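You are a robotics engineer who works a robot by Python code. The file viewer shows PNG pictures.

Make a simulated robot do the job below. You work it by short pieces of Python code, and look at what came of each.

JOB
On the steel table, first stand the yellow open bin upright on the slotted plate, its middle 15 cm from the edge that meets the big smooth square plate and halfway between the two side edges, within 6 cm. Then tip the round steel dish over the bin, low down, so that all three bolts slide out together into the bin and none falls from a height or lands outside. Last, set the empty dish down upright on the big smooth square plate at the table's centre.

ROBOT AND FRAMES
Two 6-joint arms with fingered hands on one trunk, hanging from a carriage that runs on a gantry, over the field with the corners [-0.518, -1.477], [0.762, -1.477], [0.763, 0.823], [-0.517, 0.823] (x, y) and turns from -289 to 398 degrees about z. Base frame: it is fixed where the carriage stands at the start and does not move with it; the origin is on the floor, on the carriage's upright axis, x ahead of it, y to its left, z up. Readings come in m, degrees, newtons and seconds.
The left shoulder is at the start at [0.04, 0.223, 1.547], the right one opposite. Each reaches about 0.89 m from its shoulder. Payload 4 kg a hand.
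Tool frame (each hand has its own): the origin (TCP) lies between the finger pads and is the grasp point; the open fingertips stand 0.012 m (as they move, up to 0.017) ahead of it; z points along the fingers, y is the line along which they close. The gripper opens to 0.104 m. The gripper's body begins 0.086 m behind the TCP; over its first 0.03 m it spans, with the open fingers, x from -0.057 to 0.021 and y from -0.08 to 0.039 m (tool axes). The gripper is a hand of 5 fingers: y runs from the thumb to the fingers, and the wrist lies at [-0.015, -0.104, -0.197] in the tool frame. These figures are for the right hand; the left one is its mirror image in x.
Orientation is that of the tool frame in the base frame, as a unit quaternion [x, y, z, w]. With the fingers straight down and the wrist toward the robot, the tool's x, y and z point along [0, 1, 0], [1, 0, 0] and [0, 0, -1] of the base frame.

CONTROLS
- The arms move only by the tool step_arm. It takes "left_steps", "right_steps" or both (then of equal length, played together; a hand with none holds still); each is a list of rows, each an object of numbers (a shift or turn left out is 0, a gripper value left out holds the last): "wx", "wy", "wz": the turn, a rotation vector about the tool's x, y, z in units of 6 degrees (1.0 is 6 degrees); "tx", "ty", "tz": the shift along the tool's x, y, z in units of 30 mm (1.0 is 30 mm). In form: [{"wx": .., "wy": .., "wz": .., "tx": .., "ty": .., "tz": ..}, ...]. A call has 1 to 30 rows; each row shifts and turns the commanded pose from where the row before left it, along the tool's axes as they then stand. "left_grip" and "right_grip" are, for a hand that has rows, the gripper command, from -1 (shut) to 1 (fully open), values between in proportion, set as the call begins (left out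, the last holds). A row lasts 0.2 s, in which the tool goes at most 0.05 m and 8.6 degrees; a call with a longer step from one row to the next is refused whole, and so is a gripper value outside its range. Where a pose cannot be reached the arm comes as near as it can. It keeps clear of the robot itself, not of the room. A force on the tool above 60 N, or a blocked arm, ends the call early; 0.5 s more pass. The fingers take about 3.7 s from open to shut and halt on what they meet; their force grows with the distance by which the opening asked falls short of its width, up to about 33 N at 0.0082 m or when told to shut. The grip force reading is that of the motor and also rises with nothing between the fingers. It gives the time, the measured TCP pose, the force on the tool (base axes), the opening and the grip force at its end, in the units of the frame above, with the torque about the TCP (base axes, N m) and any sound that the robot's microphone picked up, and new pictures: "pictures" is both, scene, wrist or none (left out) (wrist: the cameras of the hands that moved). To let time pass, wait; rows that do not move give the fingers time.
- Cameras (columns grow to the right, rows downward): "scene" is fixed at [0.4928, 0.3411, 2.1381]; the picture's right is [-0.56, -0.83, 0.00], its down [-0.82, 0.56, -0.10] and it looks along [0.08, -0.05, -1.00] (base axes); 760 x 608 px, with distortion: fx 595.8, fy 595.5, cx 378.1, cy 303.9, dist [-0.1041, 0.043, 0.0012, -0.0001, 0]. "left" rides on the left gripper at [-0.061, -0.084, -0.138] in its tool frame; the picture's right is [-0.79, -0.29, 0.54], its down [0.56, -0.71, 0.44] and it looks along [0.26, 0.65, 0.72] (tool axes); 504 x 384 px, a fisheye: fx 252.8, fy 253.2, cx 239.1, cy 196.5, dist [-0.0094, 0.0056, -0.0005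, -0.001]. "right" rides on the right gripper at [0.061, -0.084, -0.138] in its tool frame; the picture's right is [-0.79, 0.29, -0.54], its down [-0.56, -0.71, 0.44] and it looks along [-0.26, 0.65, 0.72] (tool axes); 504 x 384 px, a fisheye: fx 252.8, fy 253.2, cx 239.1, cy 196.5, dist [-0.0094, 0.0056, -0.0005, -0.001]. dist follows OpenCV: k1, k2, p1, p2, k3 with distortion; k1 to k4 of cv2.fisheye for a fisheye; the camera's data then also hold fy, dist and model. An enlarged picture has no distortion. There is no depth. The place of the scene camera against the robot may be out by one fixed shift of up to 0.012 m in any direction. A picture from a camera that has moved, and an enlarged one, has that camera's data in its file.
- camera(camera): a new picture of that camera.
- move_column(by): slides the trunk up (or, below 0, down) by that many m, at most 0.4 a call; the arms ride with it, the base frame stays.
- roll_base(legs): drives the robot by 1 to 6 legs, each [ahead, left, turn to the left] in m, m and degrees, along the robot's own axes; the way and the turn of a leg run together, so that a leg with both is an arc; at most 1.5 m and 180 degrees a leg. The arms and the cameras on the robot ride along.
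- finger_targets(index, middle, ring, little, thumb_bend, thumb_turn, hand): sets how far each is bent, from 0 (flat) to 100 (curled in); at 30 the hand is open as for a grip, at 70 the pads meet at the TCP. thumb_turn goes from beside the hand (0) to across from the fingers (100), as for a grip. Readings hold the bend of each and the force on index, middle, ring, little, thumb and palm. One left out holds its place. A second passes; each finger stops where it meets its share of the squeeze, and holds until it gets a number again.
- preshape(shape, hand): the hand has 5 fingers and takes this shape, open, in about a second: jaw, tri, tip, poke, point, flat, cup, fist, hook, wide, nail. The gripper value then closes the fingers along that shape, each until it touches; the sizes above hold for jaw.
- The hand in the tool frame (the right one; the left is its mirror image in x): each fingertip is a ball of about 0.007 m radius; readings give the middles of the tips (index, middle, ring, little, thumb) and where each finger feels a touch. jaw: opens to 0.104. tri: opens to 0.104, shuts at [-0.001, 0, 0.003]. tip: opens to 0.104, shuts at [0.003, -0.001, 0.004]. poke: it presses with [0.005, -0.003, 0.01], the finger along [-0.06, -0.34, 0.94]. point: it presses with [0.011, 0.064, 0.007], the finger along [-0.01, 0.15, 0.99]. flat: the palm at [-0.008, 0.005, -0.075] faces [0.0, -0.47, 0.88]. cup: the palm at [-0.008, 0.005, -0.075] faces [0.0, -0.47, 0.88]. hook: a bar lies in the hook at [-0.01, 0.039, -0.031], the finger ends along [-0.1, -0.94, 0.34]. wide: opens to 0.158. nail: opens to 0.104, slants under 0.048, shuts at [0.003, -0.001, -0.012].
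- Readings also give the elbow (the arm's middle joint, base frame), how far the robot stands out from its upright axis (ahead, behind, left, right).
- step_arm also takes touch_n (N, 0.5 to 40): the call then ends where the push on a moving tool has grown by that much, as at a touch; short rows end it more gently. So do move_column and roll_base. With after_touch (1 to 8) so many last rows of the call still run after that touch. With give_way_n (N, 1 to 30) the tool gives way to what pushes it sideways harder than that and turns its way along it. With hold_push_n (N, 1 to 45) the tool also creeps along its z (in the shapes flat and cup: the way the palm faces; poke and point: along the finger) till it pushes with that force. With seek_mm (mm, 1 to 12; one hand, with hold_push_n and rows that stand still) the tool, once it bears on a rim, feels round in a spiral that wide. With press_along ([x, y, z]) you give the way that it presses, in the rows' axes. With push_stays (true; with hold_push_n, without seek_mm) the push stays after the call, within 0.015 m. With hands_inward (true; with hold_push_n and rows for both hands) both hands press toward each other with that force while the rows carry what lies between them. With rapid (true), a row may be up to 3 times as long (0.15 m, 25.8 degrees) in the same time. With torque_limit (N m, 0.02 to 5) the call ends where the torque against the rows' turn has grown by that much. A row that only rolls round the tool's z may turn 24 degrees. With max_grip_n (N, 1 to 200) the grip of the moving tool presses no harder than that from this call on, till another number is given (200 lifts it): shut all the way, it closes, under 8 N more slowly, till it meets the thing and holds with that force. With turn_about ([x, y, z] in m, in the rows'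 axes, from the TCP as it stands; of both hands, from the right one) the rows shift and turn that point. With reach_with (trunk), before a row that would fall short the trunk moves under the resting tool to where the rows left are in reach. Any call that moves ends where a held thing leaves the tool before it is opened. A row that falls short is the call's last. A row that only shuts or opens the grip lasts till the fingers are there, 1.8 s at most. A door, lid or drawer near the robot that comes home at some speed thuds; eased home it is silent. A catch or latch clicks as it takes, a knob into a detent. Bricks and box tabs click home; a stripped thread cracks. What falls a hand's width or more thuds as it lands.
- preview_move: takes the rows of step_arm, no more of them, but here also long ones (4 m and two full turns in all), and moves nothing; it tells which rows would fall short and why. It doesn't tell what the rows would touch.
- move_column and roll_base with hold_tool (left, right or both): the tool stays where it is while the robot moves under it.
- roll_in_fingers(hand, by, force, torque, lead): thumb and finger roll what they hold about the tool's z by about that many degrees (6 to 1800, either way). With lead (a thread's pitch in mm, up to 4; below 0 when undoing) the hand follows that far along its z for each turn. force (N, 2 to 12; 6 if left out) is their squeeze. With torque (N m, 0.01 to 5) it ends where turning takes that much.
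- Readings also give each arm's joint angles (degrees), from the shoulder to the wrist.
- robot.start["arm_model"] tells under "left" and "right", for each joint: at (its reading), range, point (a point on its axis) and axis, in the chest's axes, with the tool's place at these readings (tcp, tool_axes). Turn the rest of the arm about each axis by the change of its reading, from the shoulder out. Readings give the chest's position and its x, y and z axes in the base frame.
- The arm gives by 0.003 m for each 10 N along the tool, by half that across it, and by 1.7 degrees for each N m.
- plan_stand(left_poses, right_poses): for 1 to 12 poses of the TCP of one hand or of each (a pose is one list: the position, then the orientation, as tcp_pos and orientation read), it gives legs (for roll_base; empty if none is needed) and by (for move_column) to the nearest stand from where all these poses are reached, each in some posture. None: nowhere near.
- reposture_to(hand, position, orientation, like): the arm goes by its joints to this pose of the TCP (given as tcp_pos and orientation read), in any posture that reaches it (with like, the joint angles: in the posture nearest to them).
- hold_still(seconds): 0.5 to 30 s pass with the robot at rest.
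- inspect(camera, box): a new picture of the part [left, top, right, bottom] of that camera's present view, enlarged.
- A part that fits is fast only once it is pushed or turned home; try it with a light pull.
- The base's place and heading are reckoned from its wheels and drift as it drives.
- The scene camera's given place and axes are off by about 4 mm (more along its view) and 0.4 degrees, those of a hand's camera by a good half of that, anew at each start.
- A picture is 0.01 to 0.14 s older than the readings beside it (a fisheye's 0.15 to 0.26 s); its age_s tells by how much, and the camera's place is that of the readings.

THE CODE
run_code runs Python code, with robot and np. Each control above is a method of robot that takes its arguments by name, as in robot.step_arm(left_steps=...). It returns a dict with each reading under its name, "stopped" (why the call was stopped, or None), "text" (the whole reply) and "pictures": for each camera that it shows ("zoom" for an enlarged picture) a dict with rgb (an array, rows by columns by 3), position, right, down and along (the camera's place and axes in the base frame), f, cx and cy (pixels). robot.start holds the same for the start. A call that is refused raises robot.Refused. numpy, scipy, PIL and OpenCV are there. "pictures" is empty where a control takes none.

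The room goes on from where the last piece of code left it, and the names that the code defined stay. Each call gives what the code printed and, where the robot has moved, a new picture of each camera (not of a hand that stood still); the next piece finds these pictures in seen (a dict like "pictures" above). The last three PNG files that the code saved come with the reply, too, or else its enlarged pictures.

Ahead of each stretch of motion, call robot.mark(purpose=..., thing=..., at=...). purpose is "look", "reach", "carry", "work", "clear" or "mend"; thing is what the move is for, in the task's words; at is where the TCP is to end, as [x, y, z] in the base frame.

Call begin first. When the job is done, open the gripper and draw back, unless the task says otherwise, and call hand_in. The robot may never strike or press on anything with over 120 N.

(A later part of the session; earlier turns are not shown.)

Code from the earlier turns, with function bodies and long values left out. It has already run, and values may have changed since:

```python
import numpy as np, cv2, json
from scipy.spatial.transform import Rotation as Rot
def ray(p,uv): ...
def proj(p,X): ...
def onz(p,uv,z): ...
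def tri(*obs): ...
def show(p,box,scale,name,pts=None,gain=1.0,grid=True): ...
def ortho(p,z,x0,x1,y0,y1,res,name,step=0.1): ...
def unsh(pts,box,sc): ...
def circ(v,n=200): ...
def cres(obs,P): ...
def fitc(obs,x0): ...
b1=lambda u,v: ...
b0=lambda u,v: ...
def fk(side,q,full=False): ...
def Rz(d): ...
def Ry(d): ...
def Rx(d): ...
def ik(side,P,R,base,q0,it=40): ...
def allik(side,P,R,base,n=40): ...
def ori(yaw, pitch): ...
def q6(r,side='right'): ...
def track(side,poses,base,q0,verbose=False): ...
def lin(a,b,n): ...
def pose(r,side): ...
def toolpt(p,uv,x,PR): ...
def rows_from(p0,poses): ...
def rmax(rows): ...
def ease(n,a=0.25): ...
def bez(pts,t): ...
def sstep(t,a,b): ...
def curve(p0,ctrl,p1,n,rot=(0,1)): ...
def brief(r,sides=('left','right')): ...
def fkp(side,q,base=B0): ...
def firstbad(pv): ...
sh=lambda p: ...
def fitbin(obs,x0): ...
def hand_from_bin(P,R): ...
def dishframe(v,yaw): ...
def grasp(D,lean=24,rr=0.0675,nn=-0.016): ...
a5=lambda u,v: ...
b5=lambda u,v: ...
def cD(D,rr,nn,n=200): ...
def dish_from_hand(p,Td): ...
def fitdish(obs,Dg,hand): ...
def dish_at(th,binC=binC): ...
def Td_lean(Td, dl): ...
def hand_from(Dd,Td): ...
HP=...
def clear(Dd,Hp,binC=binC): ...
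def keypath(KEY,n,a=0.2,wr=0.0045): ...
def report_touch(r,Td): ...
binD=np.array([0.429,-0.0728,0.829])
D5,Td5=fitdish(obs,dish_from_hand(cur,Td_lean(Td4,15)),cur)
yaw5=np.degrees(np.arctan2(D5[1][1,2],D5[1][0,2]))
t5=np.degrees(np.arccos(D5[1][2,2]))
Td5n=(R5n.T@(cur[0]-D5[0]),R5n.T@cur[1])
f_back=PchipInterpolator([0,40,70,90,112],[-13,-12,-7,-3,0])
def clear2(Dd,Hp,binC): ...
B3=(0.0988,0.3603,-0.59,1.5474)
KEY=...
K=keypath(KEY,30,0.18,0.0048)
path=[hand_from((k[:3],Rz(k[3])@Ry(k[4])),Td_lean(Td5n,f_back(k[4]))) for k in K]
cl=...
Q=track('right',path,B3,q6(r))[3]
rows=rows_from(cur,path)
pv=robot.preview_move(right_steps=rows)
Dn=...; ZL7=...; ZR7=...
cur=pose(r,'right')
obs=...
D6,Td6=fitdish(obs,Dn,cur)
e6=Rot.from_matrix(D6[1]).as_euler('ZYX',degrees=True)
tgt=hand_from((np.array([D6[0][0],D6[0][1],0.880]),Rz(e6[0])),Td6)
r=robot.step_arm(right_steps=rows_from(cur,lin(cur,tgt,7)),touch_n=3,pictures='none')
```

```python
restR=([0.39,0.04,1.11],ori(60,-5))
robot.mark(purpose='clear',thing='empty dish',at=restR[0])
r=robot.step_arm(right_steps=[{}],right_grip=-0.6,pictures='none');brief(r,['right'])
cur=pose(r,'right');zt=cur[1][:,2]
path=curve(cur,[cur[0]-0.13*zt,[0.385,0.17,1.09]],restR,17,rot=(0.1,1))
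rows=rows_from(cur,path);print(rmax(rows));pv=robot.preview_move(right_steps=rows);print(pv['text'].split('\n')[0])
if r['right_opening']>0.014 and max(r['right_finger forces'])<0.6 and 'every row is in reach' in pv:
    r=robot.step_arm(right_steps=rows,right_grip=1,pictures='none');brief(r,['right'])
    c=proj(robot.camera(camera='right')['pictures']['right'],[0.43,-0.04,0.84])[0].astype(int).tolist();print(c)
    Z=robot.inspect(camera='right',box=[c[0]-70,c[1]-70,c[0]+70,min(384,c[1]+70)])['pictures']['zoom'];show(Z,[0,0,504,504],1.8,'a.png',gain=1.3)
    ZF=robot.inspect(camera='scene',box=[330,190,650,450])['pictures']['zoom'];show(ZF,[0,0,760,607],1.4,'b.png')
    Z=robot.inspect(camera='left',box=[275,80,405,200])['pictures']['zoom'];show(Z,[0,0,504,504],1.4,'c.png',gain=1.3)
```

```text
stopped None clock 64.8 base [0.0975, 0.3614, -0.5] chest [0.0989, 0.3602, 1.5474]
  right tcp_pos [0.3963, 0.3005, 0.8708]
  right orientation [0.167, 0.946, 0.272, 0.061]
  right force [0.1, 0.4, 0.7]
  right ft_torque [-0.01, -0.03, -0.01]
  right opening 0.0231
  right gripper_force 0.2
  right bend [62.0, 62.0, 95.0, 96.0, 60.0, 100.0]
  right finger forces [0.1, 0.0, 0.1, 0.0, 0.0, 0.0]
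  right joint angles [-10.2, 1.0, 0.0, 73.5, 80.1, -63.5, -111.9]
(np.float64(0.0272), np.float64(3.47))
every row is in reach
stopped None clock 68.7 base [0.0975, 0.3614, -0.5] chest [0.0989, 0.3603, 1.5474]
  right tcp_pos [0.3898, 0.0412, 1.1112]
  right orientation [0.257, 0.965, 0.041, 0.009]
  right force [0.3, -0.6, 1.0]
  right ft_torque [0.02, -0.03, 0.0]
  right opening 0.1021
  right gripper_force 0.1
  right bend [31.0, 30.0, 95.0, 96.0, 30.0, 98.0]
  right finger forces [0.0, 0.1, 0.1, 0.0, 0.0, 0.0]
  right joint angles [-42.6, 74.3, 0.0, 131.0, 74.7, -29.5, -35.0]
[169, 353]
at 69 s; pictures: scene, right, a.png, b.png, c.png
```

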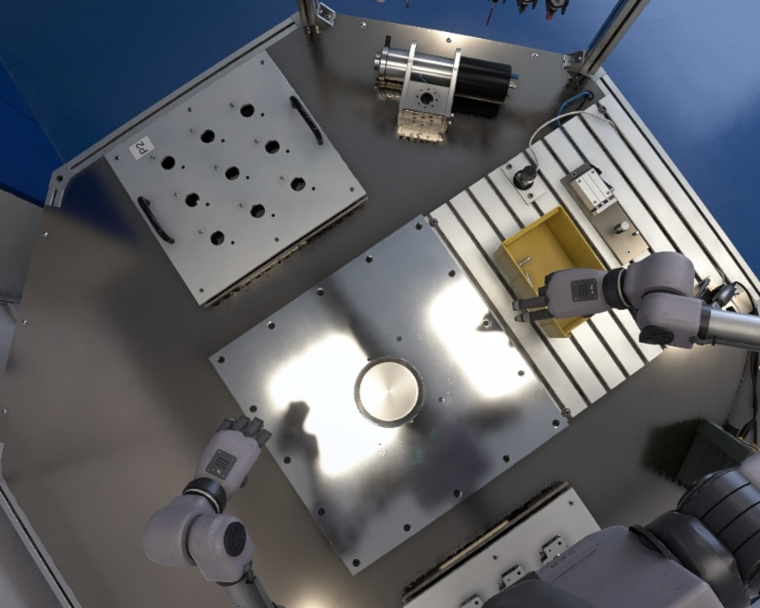

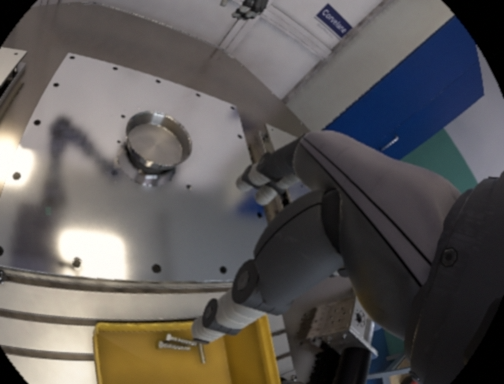

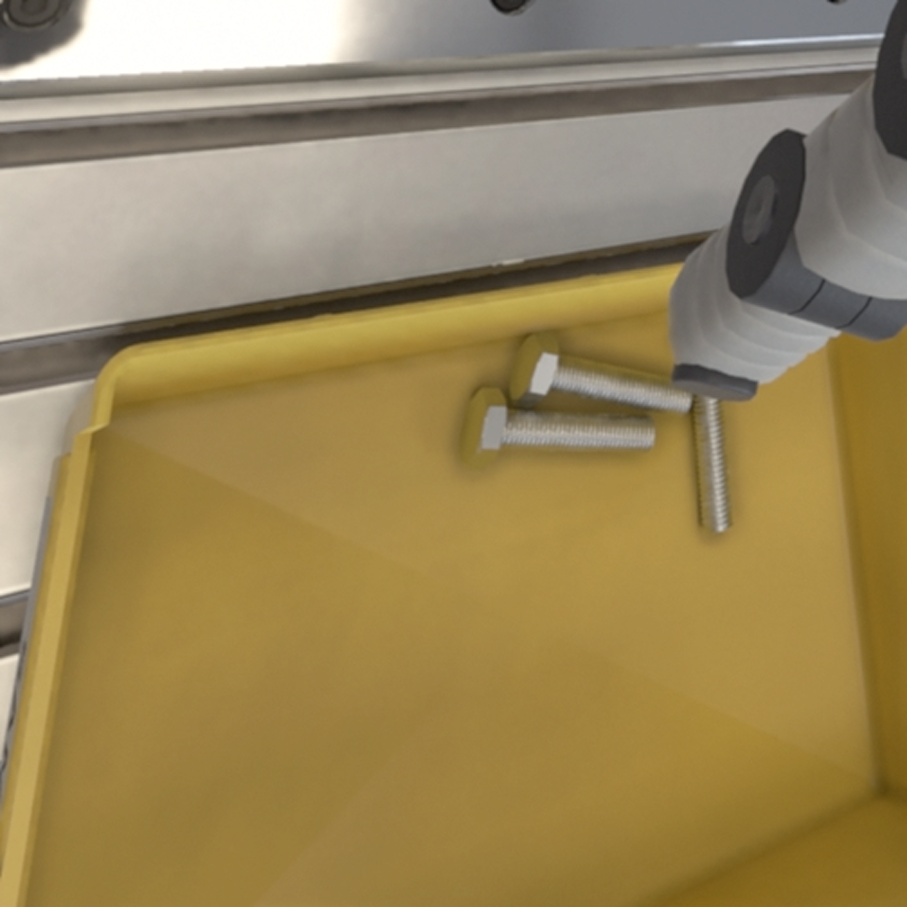

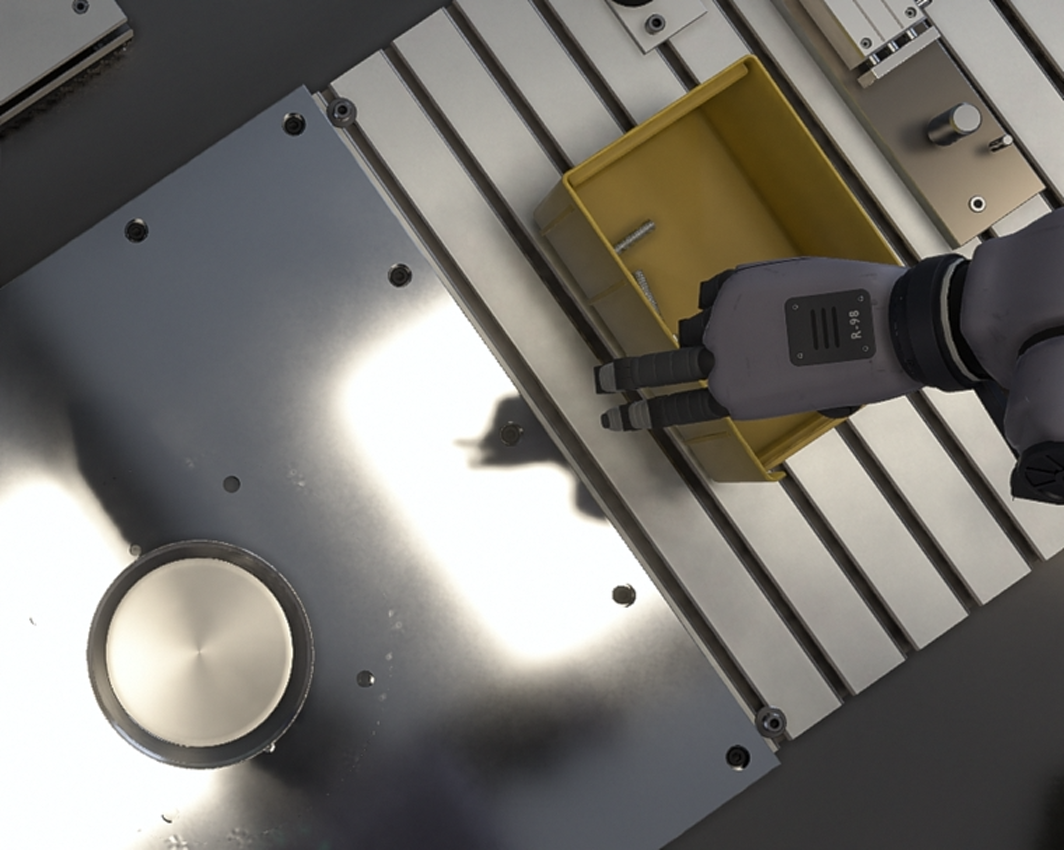

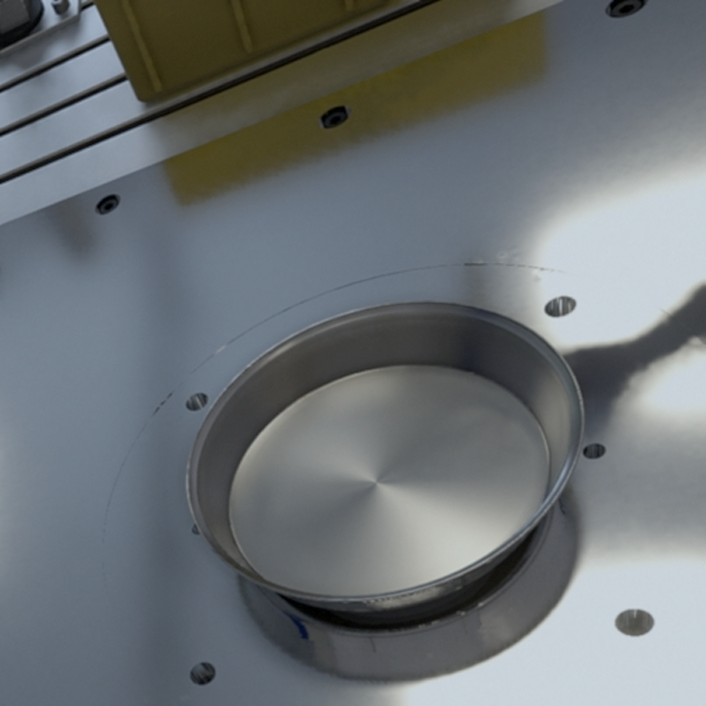

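```python
f=lambda u,v,z:onz(ZF,(u/1.4,v/1.4),z)
bc=(f(750,56,0.955)+f(775,481,0.955))/2;a,b=f(304,85,0.842),f(780,763,0.842)
print('bin centre',bc.round(3),'from shared edge',round((a[1]+b[1])/2-bc[1],3),'off halfway',round(bc[0]-(f(447,8,0.826)[0]+f(905,657,0.826)[0])/2,3))
print('dish centre',f(199,652,0.855).round(3),'plate centre (0.426,0.360)')
```

```text
bin centre [ 0.432 -0.072  0.955] from shared edge 0.149 off halfway 0.006
dish centre [0.426 0.359 0.855] plate centre (0.426,0.360)
at 69 s; pictures: none, as the robot has not moved
```

Request:
hand_in()

```text
Handed in.
```

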